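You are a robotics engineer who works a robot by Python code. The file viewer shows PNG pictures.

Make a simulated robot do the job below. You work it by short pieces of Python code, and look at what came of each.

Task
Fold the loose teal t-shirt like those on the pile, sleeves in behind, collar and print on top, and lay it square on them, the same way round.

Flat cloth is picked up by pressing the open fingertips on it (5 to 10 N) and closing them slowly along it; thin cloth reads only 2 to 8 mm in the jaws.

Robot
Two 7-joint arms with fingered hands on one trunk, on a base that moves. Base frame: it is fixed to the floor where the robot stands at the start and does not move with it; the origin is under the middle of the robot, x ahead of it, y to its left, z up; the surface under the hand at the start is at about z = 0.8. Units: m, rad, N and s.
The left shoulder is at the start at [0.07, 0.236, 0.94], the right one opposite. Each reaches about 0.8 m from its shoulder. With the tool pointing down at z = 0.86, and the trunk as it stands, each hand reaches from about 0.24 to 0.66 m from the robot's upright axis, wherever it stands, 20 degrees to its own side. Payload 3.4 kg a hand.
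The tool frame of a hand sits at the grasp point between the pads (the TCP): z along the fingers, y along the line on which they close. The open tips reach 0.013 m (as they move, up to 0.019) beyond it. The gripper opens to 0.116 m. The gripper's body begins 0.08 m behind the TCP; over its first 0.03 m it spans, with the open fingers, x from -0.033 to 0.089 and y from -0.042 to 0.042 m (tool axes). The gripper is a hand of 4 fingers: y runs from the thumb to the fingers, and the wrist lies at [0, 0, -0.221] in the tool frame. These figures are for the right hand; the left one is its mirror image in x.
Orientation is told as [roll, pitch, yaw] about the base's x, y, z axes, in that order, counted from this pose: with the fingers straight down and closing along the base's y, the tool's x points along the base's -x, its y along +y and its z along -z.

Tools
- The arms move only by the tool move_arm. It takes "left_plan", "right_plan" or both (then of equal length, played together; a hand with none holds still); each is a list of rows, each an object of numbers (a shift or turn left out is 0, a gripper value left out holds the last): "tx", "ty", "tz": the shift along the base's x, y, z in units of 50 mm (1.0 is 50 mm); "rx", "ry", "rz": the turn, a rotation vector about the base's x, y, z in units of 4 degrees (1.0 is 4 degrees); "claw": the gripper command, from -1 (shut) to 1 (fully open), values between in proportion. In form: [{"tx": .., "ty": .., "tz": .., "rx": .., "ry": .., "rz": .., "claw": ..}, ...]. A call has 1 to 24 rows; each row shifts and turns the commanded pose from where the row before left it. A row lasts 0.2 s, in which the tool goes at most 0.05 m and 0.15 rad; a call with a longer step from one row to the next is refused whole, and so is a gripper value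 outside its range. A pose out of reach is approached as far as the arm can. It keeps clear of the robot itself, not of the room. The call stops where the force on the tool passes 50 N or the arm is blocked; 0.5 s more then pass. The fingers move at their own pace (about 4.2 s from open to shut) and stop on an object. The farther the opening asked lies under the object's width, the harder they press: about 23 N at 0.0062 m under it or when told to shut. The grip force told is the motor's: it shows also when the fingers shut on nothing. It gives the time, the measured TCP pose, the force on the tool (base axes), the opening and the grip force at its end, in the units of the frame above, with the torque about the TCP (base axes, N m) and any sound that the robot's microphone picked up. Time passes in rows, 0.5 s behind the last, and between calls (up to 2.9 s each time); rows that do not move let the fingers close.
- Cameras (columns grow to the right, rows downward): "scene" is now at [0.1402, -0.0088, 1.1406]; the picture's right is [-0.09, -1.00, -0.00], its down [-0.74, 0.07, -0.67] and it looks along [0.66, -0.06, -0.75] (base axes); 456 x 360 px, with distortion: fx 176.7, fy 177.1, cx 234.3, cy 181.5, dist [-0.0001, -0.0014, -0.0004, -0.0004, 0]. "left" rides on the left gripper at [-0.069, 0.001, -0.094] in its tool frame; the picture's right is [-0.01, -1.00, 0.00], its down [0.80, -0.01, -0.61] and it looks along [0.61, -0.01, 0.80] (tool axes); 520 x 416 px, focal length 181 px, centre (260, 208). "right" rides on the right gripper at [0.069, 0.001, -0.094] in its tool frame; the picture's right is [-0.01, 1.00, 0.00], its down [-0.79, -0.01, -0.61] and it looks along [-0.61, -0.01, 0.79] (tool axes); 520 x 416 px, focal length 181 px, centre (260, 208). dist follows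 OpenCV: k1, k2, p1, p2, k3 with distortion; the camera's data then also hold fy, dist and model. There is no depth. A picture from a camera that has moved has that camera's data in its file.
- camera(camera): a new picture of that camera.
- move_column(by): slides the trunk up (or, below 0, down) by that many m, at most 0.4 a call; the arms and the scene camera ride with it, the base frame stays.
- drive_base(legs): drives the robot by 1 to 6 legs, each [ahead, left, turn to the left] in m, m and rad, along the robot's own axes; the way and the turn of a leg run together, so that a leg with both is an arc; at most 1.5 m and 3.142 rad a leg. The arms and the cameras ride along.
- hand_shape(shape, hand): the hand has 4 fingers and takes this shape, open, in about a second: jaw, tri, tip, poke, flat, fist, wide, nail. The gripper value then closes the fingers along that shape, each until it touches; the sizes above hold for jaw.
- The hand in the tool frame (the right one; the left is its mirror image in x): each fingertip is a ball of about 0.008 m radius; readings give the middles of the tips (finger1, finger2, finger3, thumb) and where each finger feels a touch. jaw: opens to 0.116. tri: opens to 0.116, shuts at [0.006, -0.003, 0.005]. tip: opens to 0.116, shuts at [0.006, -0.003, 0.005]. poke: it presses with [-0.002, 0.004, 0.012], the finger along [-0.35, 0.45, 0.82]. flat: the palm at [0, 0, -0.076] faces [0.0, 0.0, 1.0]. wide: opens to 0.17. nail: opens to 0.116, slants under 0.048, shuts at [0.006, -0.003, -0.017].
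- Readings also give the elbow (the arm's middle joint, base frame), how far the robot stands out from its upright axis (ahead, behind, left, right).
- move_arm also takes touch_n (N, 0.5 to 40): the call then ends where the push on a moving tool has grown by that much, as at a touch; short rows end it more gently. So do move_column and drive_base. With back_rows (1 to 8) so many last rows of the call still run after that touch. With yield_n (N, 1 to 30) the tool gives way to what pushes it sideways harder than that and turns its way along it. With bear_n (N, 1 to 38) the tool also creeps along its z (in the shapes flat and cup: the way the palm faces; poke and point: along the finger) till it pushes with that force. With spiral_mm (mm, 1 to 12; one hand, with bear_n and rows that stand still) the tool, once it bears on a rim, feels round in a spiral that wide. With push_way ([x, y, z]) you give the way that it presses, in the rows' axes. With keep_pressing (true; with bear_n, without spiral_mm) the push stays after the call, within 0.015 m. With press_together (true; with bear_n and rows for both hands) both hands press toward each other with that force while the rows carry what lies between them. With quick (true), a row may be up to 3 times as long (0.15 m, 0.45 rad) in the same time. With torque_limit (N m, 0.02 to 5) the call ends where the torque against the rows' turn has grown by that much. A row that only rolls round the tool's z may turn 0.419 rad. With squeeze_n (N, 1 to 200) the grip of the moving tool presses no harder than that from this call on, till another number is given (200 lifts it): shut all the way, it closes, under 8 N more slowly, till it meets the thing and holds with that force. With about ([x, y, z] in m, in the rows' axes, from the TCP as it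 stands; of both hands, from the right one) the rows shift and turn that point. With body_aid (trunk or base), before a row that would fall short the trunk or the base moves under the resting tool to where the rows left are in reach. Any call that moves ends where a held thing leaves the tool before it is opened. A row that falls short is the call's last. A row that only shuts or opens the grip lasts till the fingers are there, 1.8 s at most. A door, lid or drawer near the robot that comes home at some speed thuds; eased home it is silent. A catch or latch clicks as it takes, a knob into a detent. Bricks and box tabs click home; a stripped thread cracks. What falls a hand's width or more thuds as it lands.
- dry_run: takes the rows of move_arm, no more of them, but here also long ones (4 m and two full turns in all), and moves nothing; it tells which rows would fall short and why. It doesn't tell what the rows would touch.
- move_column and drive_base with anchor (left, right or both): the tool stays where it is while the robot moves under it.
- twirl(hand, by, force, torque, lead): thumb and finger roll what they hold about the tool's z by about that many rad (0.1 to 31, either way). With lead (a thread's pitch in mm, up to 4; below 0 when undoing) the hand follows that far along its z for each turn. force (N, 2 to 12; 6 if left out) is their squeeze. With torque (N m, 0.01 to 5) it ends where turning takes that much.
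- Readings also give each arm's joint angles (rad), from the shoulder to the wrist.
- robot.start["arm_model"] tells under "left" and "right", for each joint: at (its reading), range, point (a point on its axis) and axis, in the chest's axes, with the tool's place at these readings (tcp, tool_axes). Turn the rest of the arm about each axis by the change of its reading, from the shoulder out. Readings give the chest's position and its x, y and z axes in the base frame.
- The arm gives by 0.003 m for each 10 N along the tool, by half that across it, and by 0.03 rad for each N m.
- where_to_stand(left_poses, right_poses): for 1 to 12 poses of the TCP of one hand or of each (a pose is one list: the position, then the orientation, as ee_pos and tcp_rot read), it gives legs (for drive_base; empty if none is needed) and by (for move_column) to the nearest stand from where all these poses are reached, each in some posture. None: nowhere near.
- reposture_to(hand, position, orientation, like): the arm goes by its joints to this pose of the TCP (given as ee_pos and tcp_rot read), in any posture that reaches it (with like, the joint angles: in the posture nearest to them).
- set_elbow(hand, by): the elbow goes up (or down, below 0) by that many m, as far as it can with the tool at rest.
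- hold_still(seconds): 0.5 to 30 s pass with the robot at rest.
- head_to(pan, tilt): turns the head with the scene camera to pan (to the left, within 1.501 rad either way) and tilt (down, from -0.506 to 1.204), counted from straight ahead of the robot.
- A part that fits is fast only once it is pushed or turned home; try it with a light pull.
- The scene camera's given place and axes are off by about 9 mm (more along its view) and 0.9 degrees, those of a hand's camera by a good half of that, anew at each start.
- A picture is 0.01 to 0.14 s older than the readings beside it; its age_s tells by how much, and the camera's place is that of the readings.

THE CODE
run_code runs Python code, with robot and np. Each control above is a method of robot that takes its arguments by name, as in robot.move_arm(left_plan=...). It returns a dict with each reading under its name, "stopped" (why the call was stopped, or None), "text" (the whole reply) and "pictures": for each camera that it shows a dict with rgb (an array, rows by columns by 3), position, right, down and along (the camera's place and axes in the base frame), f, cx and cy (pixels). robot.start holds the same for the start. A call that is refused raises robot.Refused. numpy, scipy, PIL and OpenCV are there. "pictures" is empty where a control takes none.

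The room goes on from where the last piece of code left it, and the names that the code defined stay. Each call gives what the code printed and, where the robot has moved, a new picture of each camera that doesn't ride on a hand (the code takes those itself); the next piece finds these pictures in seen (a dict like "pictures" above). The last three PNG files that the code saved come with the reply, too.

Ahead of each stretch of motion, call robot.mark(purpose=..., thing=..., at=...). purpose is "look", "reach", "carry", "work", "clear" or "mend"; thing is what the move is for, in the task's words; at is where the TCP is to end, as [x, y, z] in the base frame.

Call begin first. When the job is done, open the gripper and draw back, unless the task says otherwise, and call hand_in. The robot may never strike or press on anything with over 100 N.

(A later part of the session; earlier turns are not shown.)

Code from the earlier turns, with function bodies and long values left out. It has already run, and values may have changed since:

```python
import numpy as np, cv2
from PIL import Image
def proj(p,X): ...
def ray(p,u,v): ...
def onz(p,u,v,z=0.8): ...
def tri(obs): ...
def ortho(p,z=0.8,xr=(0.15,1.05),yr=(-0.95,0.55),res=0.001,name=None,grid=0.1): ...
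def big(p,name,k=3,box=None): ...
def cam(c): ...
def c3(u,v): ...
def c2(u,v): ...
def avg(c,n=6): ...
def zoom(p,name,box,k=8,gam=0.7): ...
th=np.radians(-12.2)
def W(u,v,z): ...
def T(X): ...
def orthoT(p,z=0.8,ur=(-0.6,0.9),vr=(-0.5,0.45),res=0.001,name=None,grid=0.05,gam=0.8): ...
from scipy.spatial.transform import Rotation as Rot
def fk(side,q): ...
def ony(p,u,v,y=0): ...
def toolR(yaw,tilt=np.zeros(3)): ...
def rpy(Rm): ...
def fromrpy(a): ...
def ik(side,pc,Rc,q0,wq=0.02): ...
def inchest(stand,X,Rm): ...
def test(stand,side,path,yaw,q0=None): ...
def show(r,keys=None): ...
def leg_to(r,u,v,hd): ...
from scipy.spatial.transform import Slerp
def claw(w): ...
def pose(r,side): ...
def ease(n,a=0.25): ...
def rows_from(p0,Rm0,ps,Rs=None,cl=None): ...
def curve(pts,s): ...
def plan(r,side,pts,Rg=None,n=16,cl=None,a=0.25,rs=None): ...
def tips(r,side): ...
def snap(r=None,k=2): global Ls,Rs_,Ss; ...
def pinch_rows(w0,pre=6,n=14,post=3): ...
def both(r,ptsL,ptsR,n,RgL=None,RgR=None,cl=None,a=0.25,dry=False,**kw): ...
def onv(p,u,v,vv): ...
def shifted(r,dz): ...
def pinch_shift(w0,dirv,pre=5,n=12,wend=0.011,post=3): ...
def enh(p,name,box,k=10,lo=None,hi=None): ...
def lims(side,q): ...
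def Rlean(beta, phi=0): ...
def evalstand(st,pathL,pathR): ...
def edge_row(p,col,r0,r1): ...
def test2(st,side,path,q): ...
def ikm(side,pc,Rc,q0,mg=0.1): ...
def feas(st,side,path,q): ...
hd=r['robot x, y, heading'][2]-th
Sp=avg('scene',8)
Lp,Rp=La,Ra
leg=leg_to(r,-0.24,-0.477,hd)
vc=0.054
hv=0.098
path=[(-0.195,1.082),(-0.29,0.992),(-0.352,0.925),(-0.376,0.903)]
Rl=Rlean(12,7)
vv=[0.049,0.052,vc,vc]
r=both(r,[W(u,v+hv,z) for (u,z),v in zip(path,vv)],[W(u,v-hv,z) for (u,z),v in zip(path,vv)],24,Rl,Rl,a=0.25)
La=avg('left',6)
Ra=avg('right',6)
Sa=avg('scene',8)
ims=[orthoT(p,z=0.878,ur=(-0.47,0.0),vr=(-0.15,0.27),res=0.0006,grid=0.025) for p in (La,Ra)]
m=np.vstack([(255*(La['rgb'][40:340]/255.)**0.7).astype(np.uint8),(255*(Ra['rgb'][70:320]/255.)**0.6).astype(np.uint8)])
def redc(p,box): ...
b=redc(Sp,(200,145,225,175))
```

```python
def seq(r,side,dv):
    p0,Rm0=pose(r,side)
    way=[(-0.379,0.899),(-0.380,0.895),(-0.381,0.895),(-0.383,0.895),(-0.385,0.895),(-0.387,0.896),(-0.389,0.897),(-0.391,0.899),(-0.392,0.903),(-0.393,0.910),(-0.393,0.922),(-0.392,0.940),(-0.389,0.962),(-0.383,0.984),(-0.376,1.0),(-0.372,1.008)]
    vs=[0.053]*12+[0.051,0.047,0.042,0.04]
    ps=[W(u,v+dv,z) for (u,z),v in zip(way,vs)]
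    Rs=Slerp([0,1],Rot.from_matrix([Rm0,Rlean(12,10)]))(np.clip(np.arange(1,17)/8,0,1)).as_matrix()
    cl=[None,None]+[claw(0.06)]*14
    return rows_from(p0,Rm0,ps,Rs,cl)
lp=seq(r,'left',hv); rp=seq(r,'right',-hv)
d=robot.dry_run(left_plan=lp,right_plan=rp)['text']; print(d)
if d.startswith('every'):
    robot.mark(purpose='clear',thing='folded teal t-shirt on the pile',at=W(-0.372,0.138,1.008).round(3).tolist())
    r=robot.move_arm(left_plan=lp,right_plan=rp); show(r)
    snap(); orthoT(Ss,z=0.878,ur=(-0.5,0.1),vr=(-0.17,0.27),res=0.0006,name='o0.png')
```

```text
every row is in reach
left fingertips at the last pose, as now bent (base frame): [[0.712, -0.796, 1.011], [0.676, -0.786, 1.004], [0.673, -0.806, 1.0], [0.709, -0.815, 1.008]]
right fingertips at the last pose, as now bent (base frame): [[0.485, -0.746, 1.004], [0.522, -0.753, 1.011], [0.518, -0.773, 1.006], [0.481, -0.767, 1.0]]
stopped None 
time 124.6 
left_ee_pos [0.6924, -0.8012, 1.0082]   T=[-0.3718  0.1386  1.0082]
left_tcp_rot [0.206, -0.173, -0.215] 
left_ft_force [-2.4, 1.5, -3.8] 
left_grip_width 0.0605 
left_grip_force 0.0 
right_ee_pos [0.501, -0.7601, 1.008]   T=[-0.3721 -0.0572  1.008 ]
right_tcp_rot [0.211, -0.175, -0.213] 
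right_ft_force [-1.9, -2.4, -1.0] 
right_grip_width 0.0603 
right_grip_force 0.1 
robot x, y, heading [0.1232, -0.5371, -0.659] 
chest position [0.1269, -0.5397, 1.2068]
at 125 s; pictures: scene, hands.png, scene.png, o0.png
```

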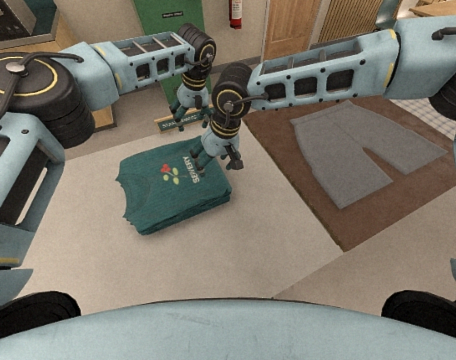

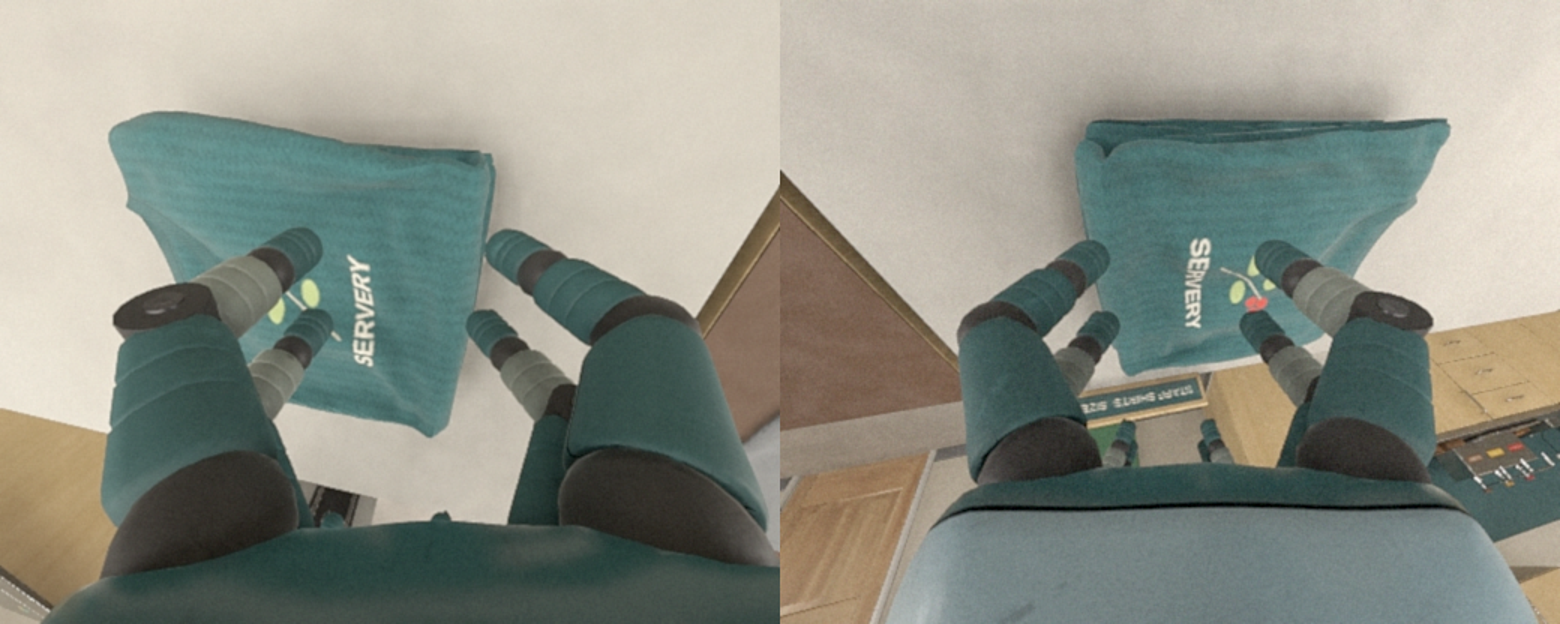

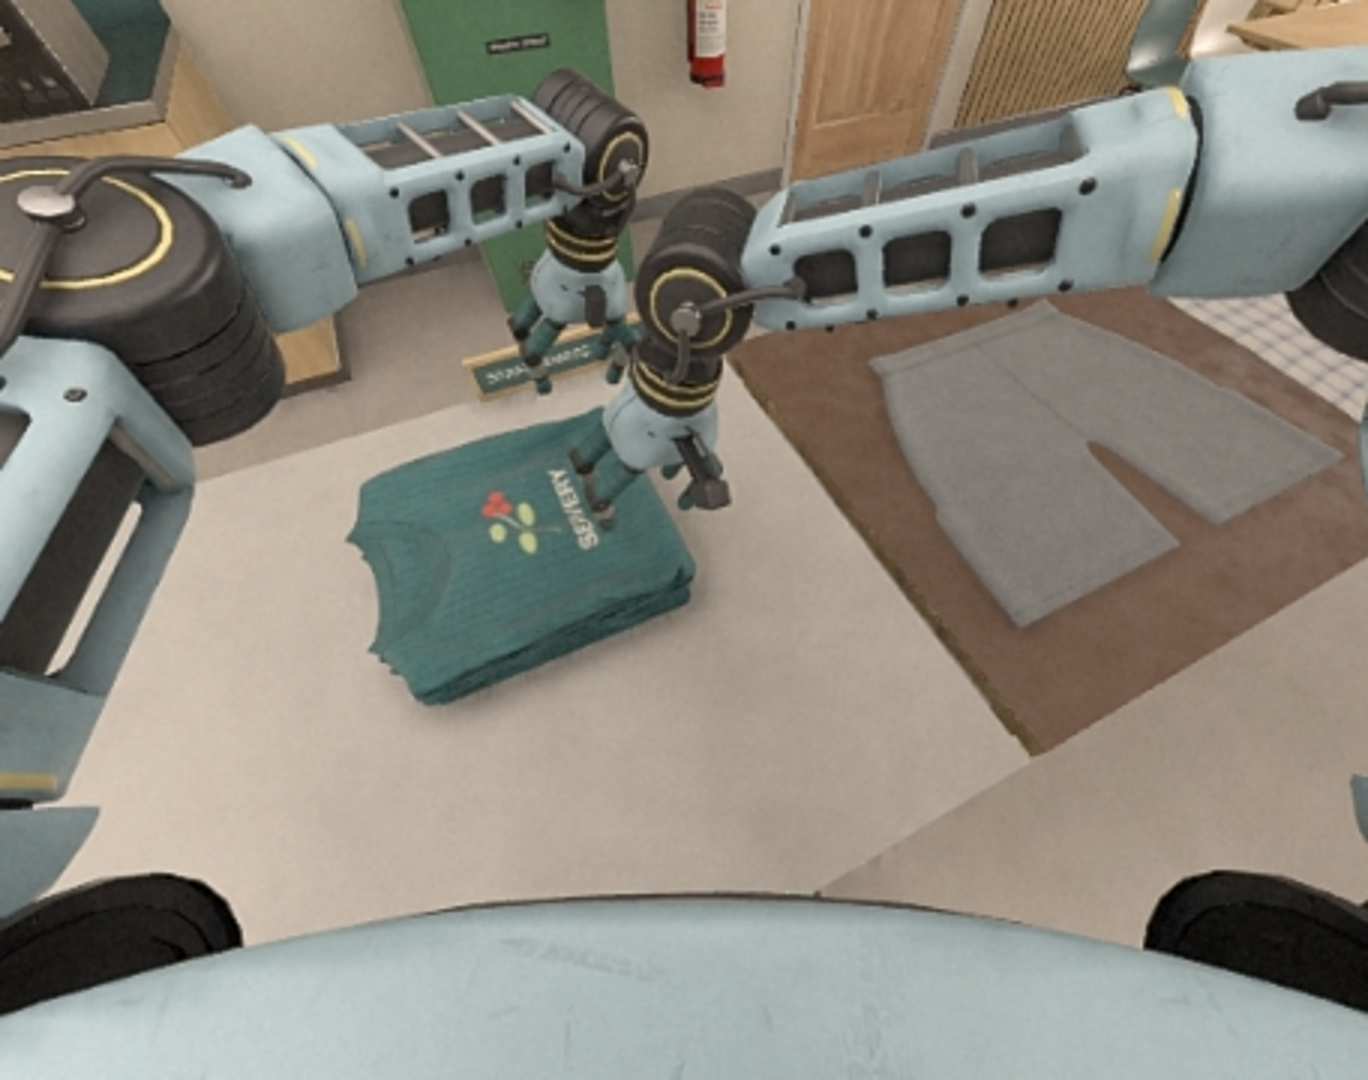

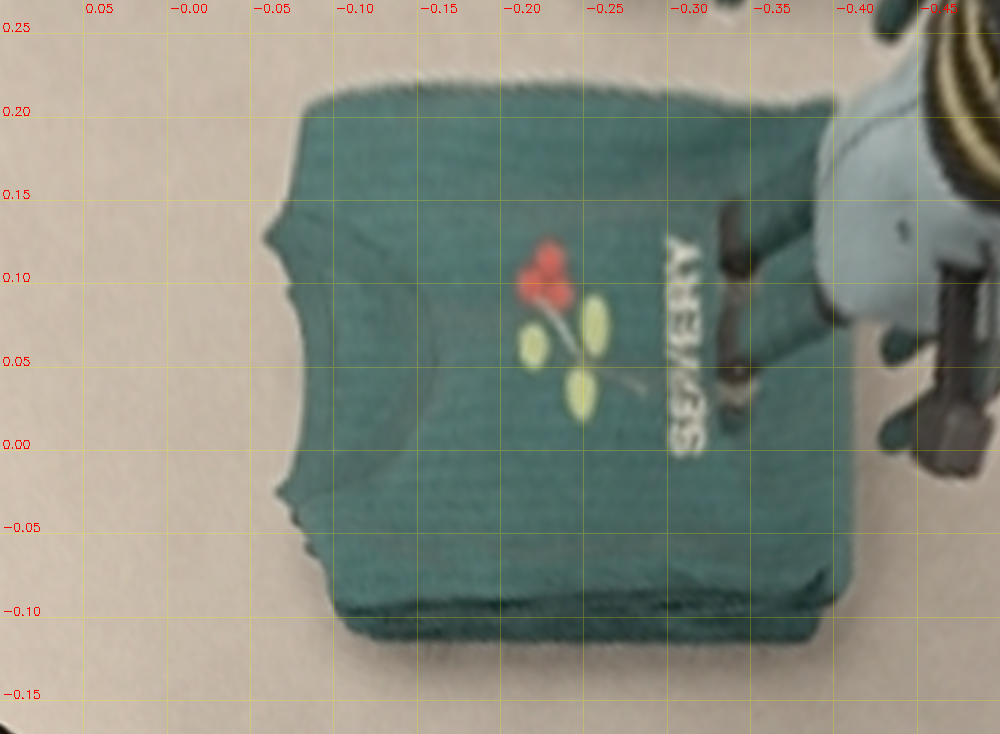

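```python
La=avg('left',8); Ra=avg('right',8); Sa=avg('scene',8)
zoom(La,'z0.png',(60,60,345,305),5,0.7)
zoom(Ra,'z1.png',(180,65,460,260),5,0.6)
zoom(Sa,'z2.png',(105,120,245,245),8,0.6)
```

```text
at 125 s; pictures: z0.png, z1.png, z2.png
```

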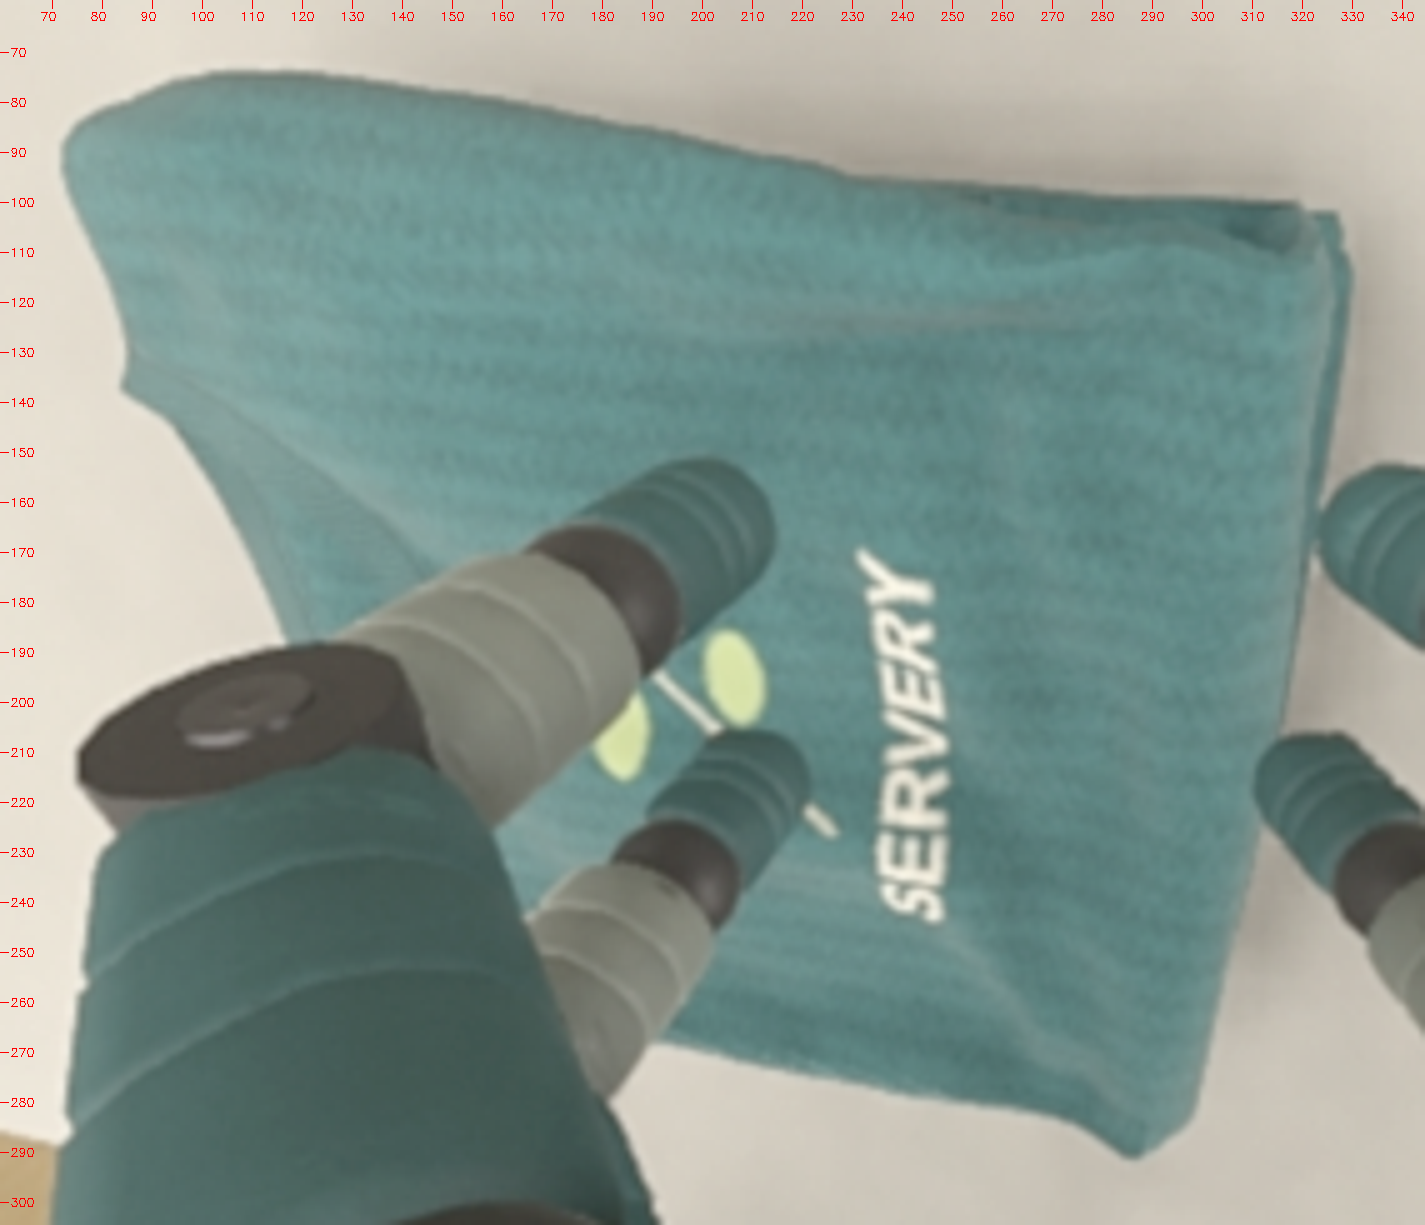

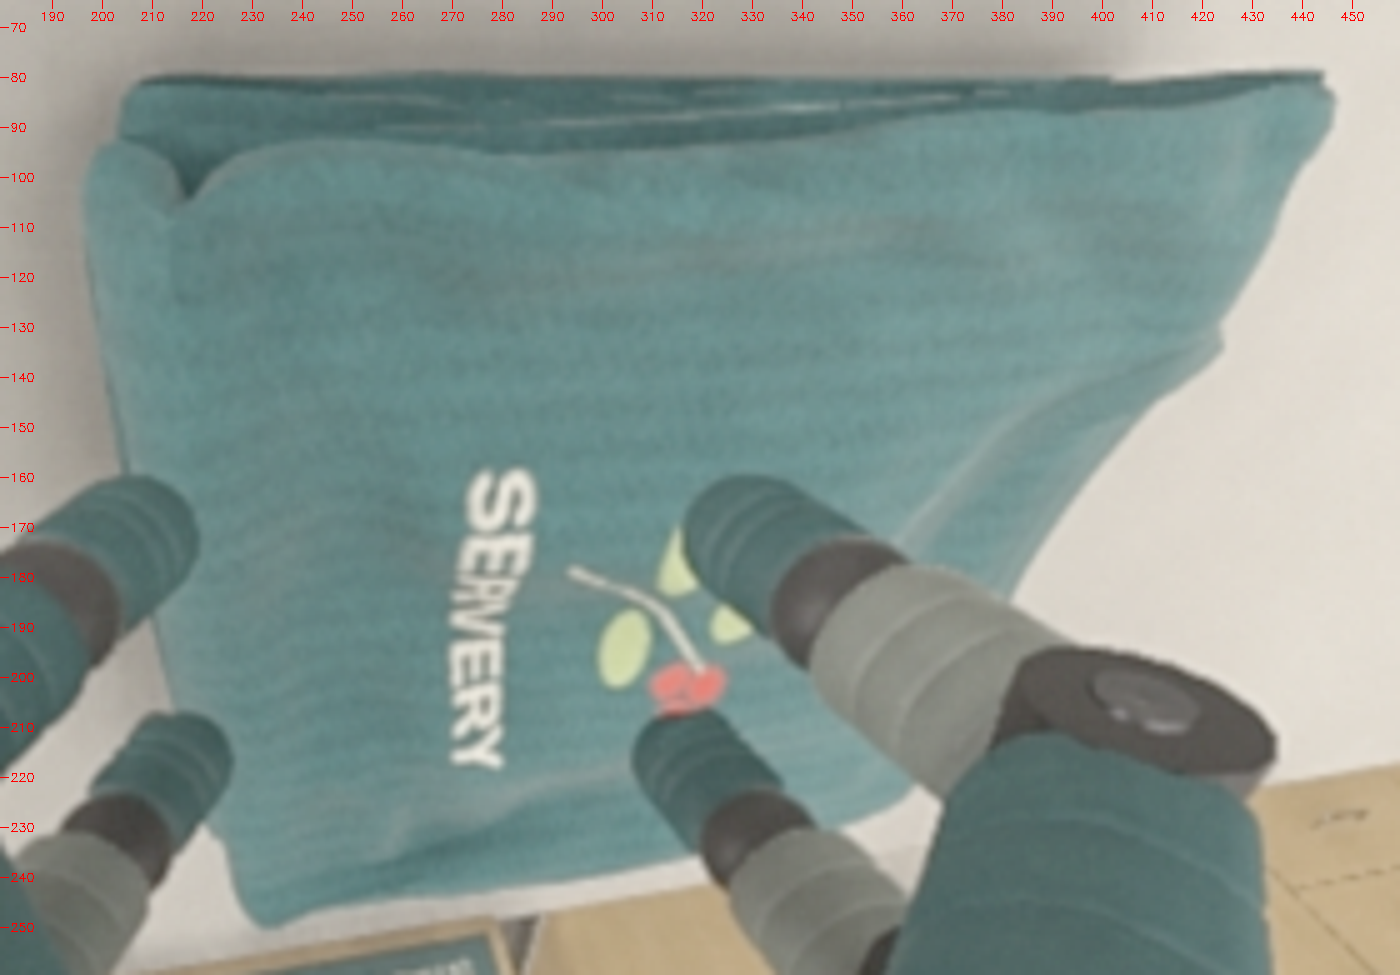

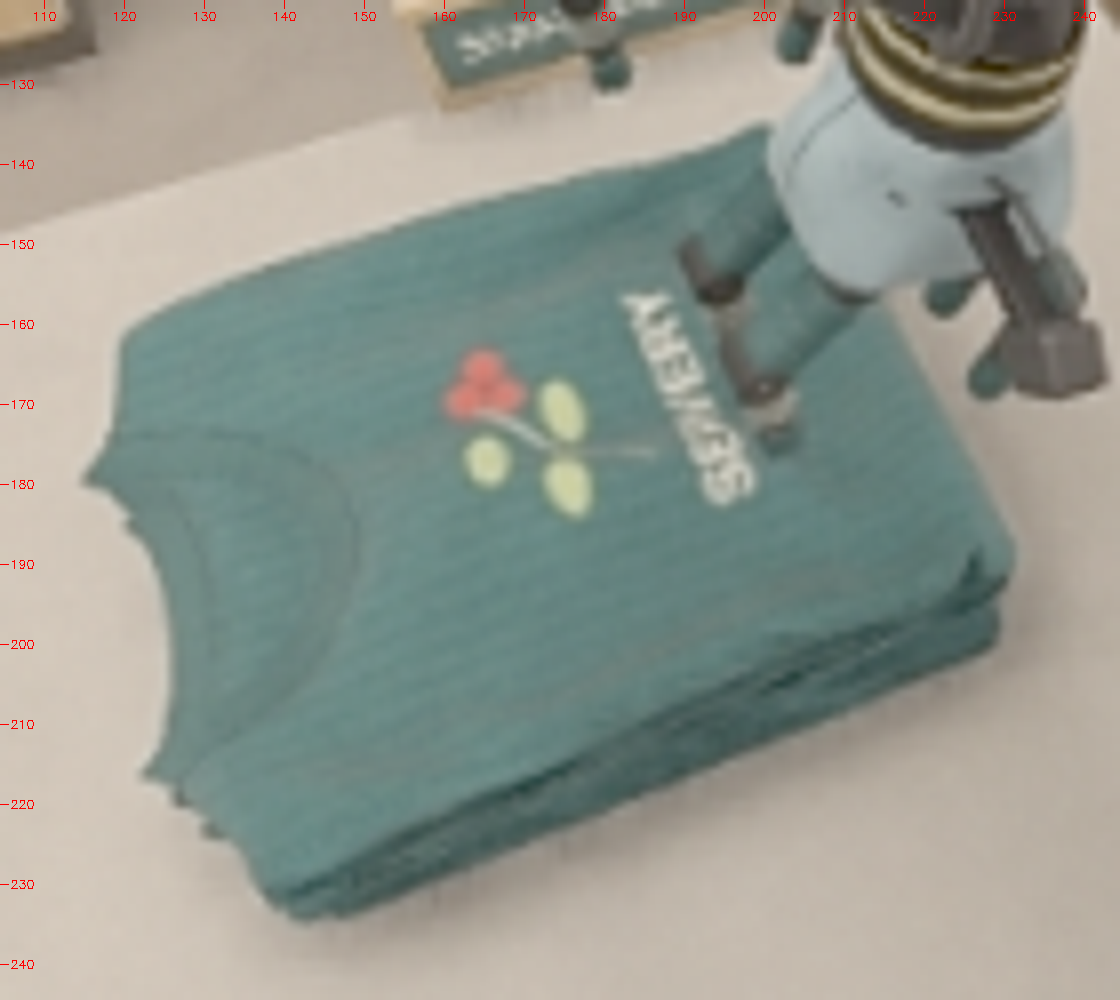

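```python
pp={
'leafB':[(La,206.5,195),(Ra,304.5,194.3),(Sa,174.8,170.8)],
'stem':[(La,226.5,226.3),(Ra,293.5,178.7),(Sa,186,176)],
'Ytop':[(La,231.5,170),(Ra,279.5,218),(Sa,182.5,156.3)],
'neckfar':[(La,84,137),(Sa,114.8,179.5)],
'necknear':[(Ra,424.3,134),(Sa,122.3,216.3)],
'shfar':[(La,74,86),(Sa,120,161.5)],
'shnear':[(Ra,445,83),(Sa,138.5,231.5)],
'foldnear':[(La,287,290.5),(Ra,203,93)],
'foldfar':[(La,319,110),(Ra,233,250)],
}
for k,o in pp.items():
    X,e=tri(o); print(k,T(X).round(3),np.abs(e).max())
print('far edge',[T(onz(La,u,v,0.868)).round(3) for u,v in[(105,73.5),(160,79.5),(230,94.5),(318,100)]])
print('near edge',[T(onz(Ra,u,v,0.872)).round(3) for u,v in[(440,81),(380,86),(290,95),(203,93)]])
print('pile far (same cam, before)',[T(onz(Lp,u,v,0.85)).round(3) for u,v in[(487,112),(515,111)]])
```

```text
leafB [-0.259  0.076  0.875] 1.7
stem [-0.291  0.029  0.884] 2.9
Ytop [-0.304  0.122  0.884] 2.5
neckfar [-0.049  0.145  0.861] 0.7
necknear [-0.054 -0.009  0.853] 0.1
shfar [-0.08   0.213  0.871] 1.0
shnear [-0.097 -0.086  0.864] 0.8
foldnear [-0.404 -0.088  0.887] 1.8
foldfar [-0.403  0.196  0.891] 4.8
far edge [array([-0.132,  0.229,  0.868]), array([-0.211,  0.223,  0.868]), array([-0.303,  0.209,  0.868]), array([-0.407,  0.207,  0.868])]
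near edge [array([-0.117, -0.089,  0.872]), array([-0.2  , -0.086,  0.872]), array([-0.311, -0.08 ,  0.872]), array([-0.403, -0.084,  0.872])]
pile far (same cam, before) [array([-0.104,  0.201,  0.85 ]), array([-0.128,  0.205,  0.85 ])]
at 125 s; pictures: none, as the robot has not moved
```

```python
robot.mark(purpose='clear',thing='folded teal t-shirt on the pile',at=W(-0.16,-0.08,1.10).round(3).tolist())
Re=toolR(th+np.radians(-10))
r=both(r,[W(-0.29,0.07,1.07),W(-0.14,-0.07,1.10)],[W(-0.46,-0.12,1.07),W(-0.56,-0.2,1.09)],14,Re,Re,cl=1.0,a=0.35)
Sf=avg('scene',8); big(Sf,'scene.png'); orthoT(Sf,z=0.875,ur=(-0.5,0.1),vr=(-0.17,0.29),res=0.0006,name='o0.png')
```

```text
stopped None 
time 127.9 
left_ee_pos [0.5369, -0.5302, 1.0999]   T=[-0.1398 -0.0707  1.0999]
left_tcp_rot [0.002, 0.002, -0.389] 
left_ft_force [-3.8, 1.9, -4.0] 
left_grip_width 0.1157 
left_grip_force 0.1 
right_ee_pos [0.3219, -0.9134, 1.0898]   T=[-0.5598 -0.1998  1.0898]
right_tcp_rot [0.0, 0.002, -0.386] 
right_ft_force [-2.0, -2.9, -0.8] 
right_grip_width 0.115 
right_grip_force 0.1 
robot x, y, heading [0.1232, -0.5371, -0.659] 
chest position [0.1257, -0.5386, 1.207]
at 128 s; pictures: scene, scene.png, o0.png
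```

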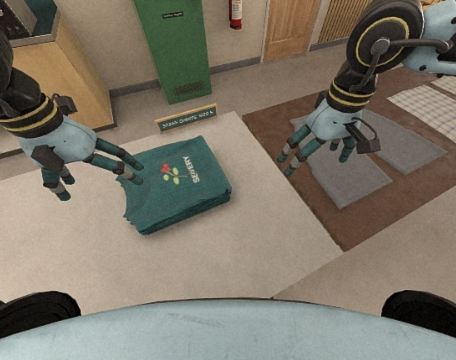

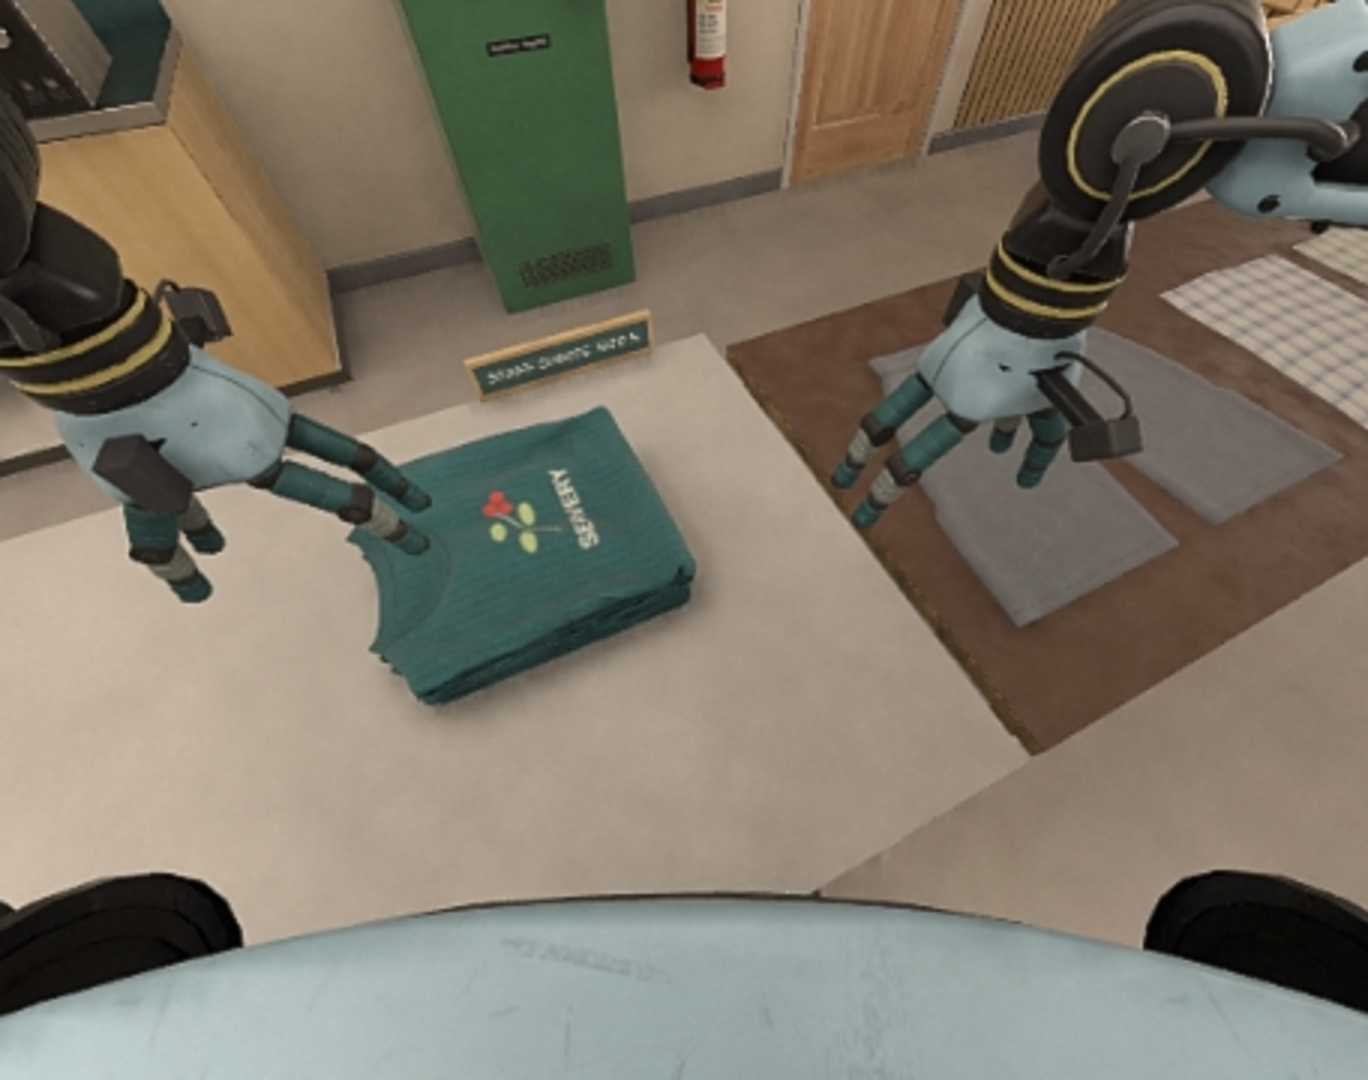

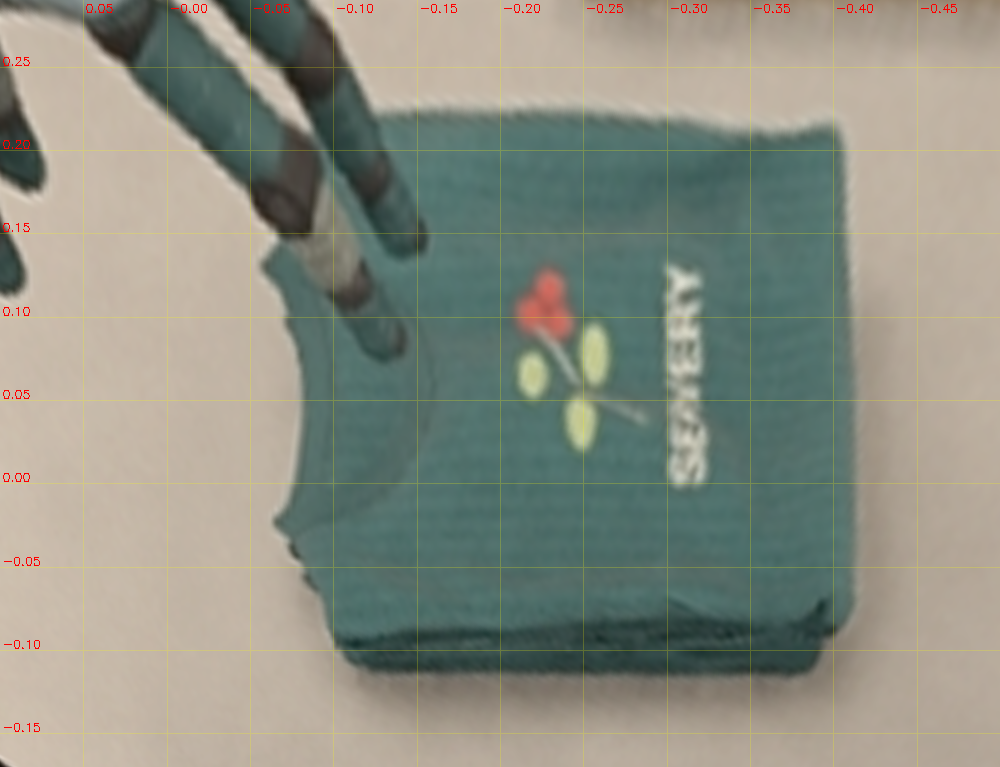

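Request:
hand_in()

```text
Handed in.
```

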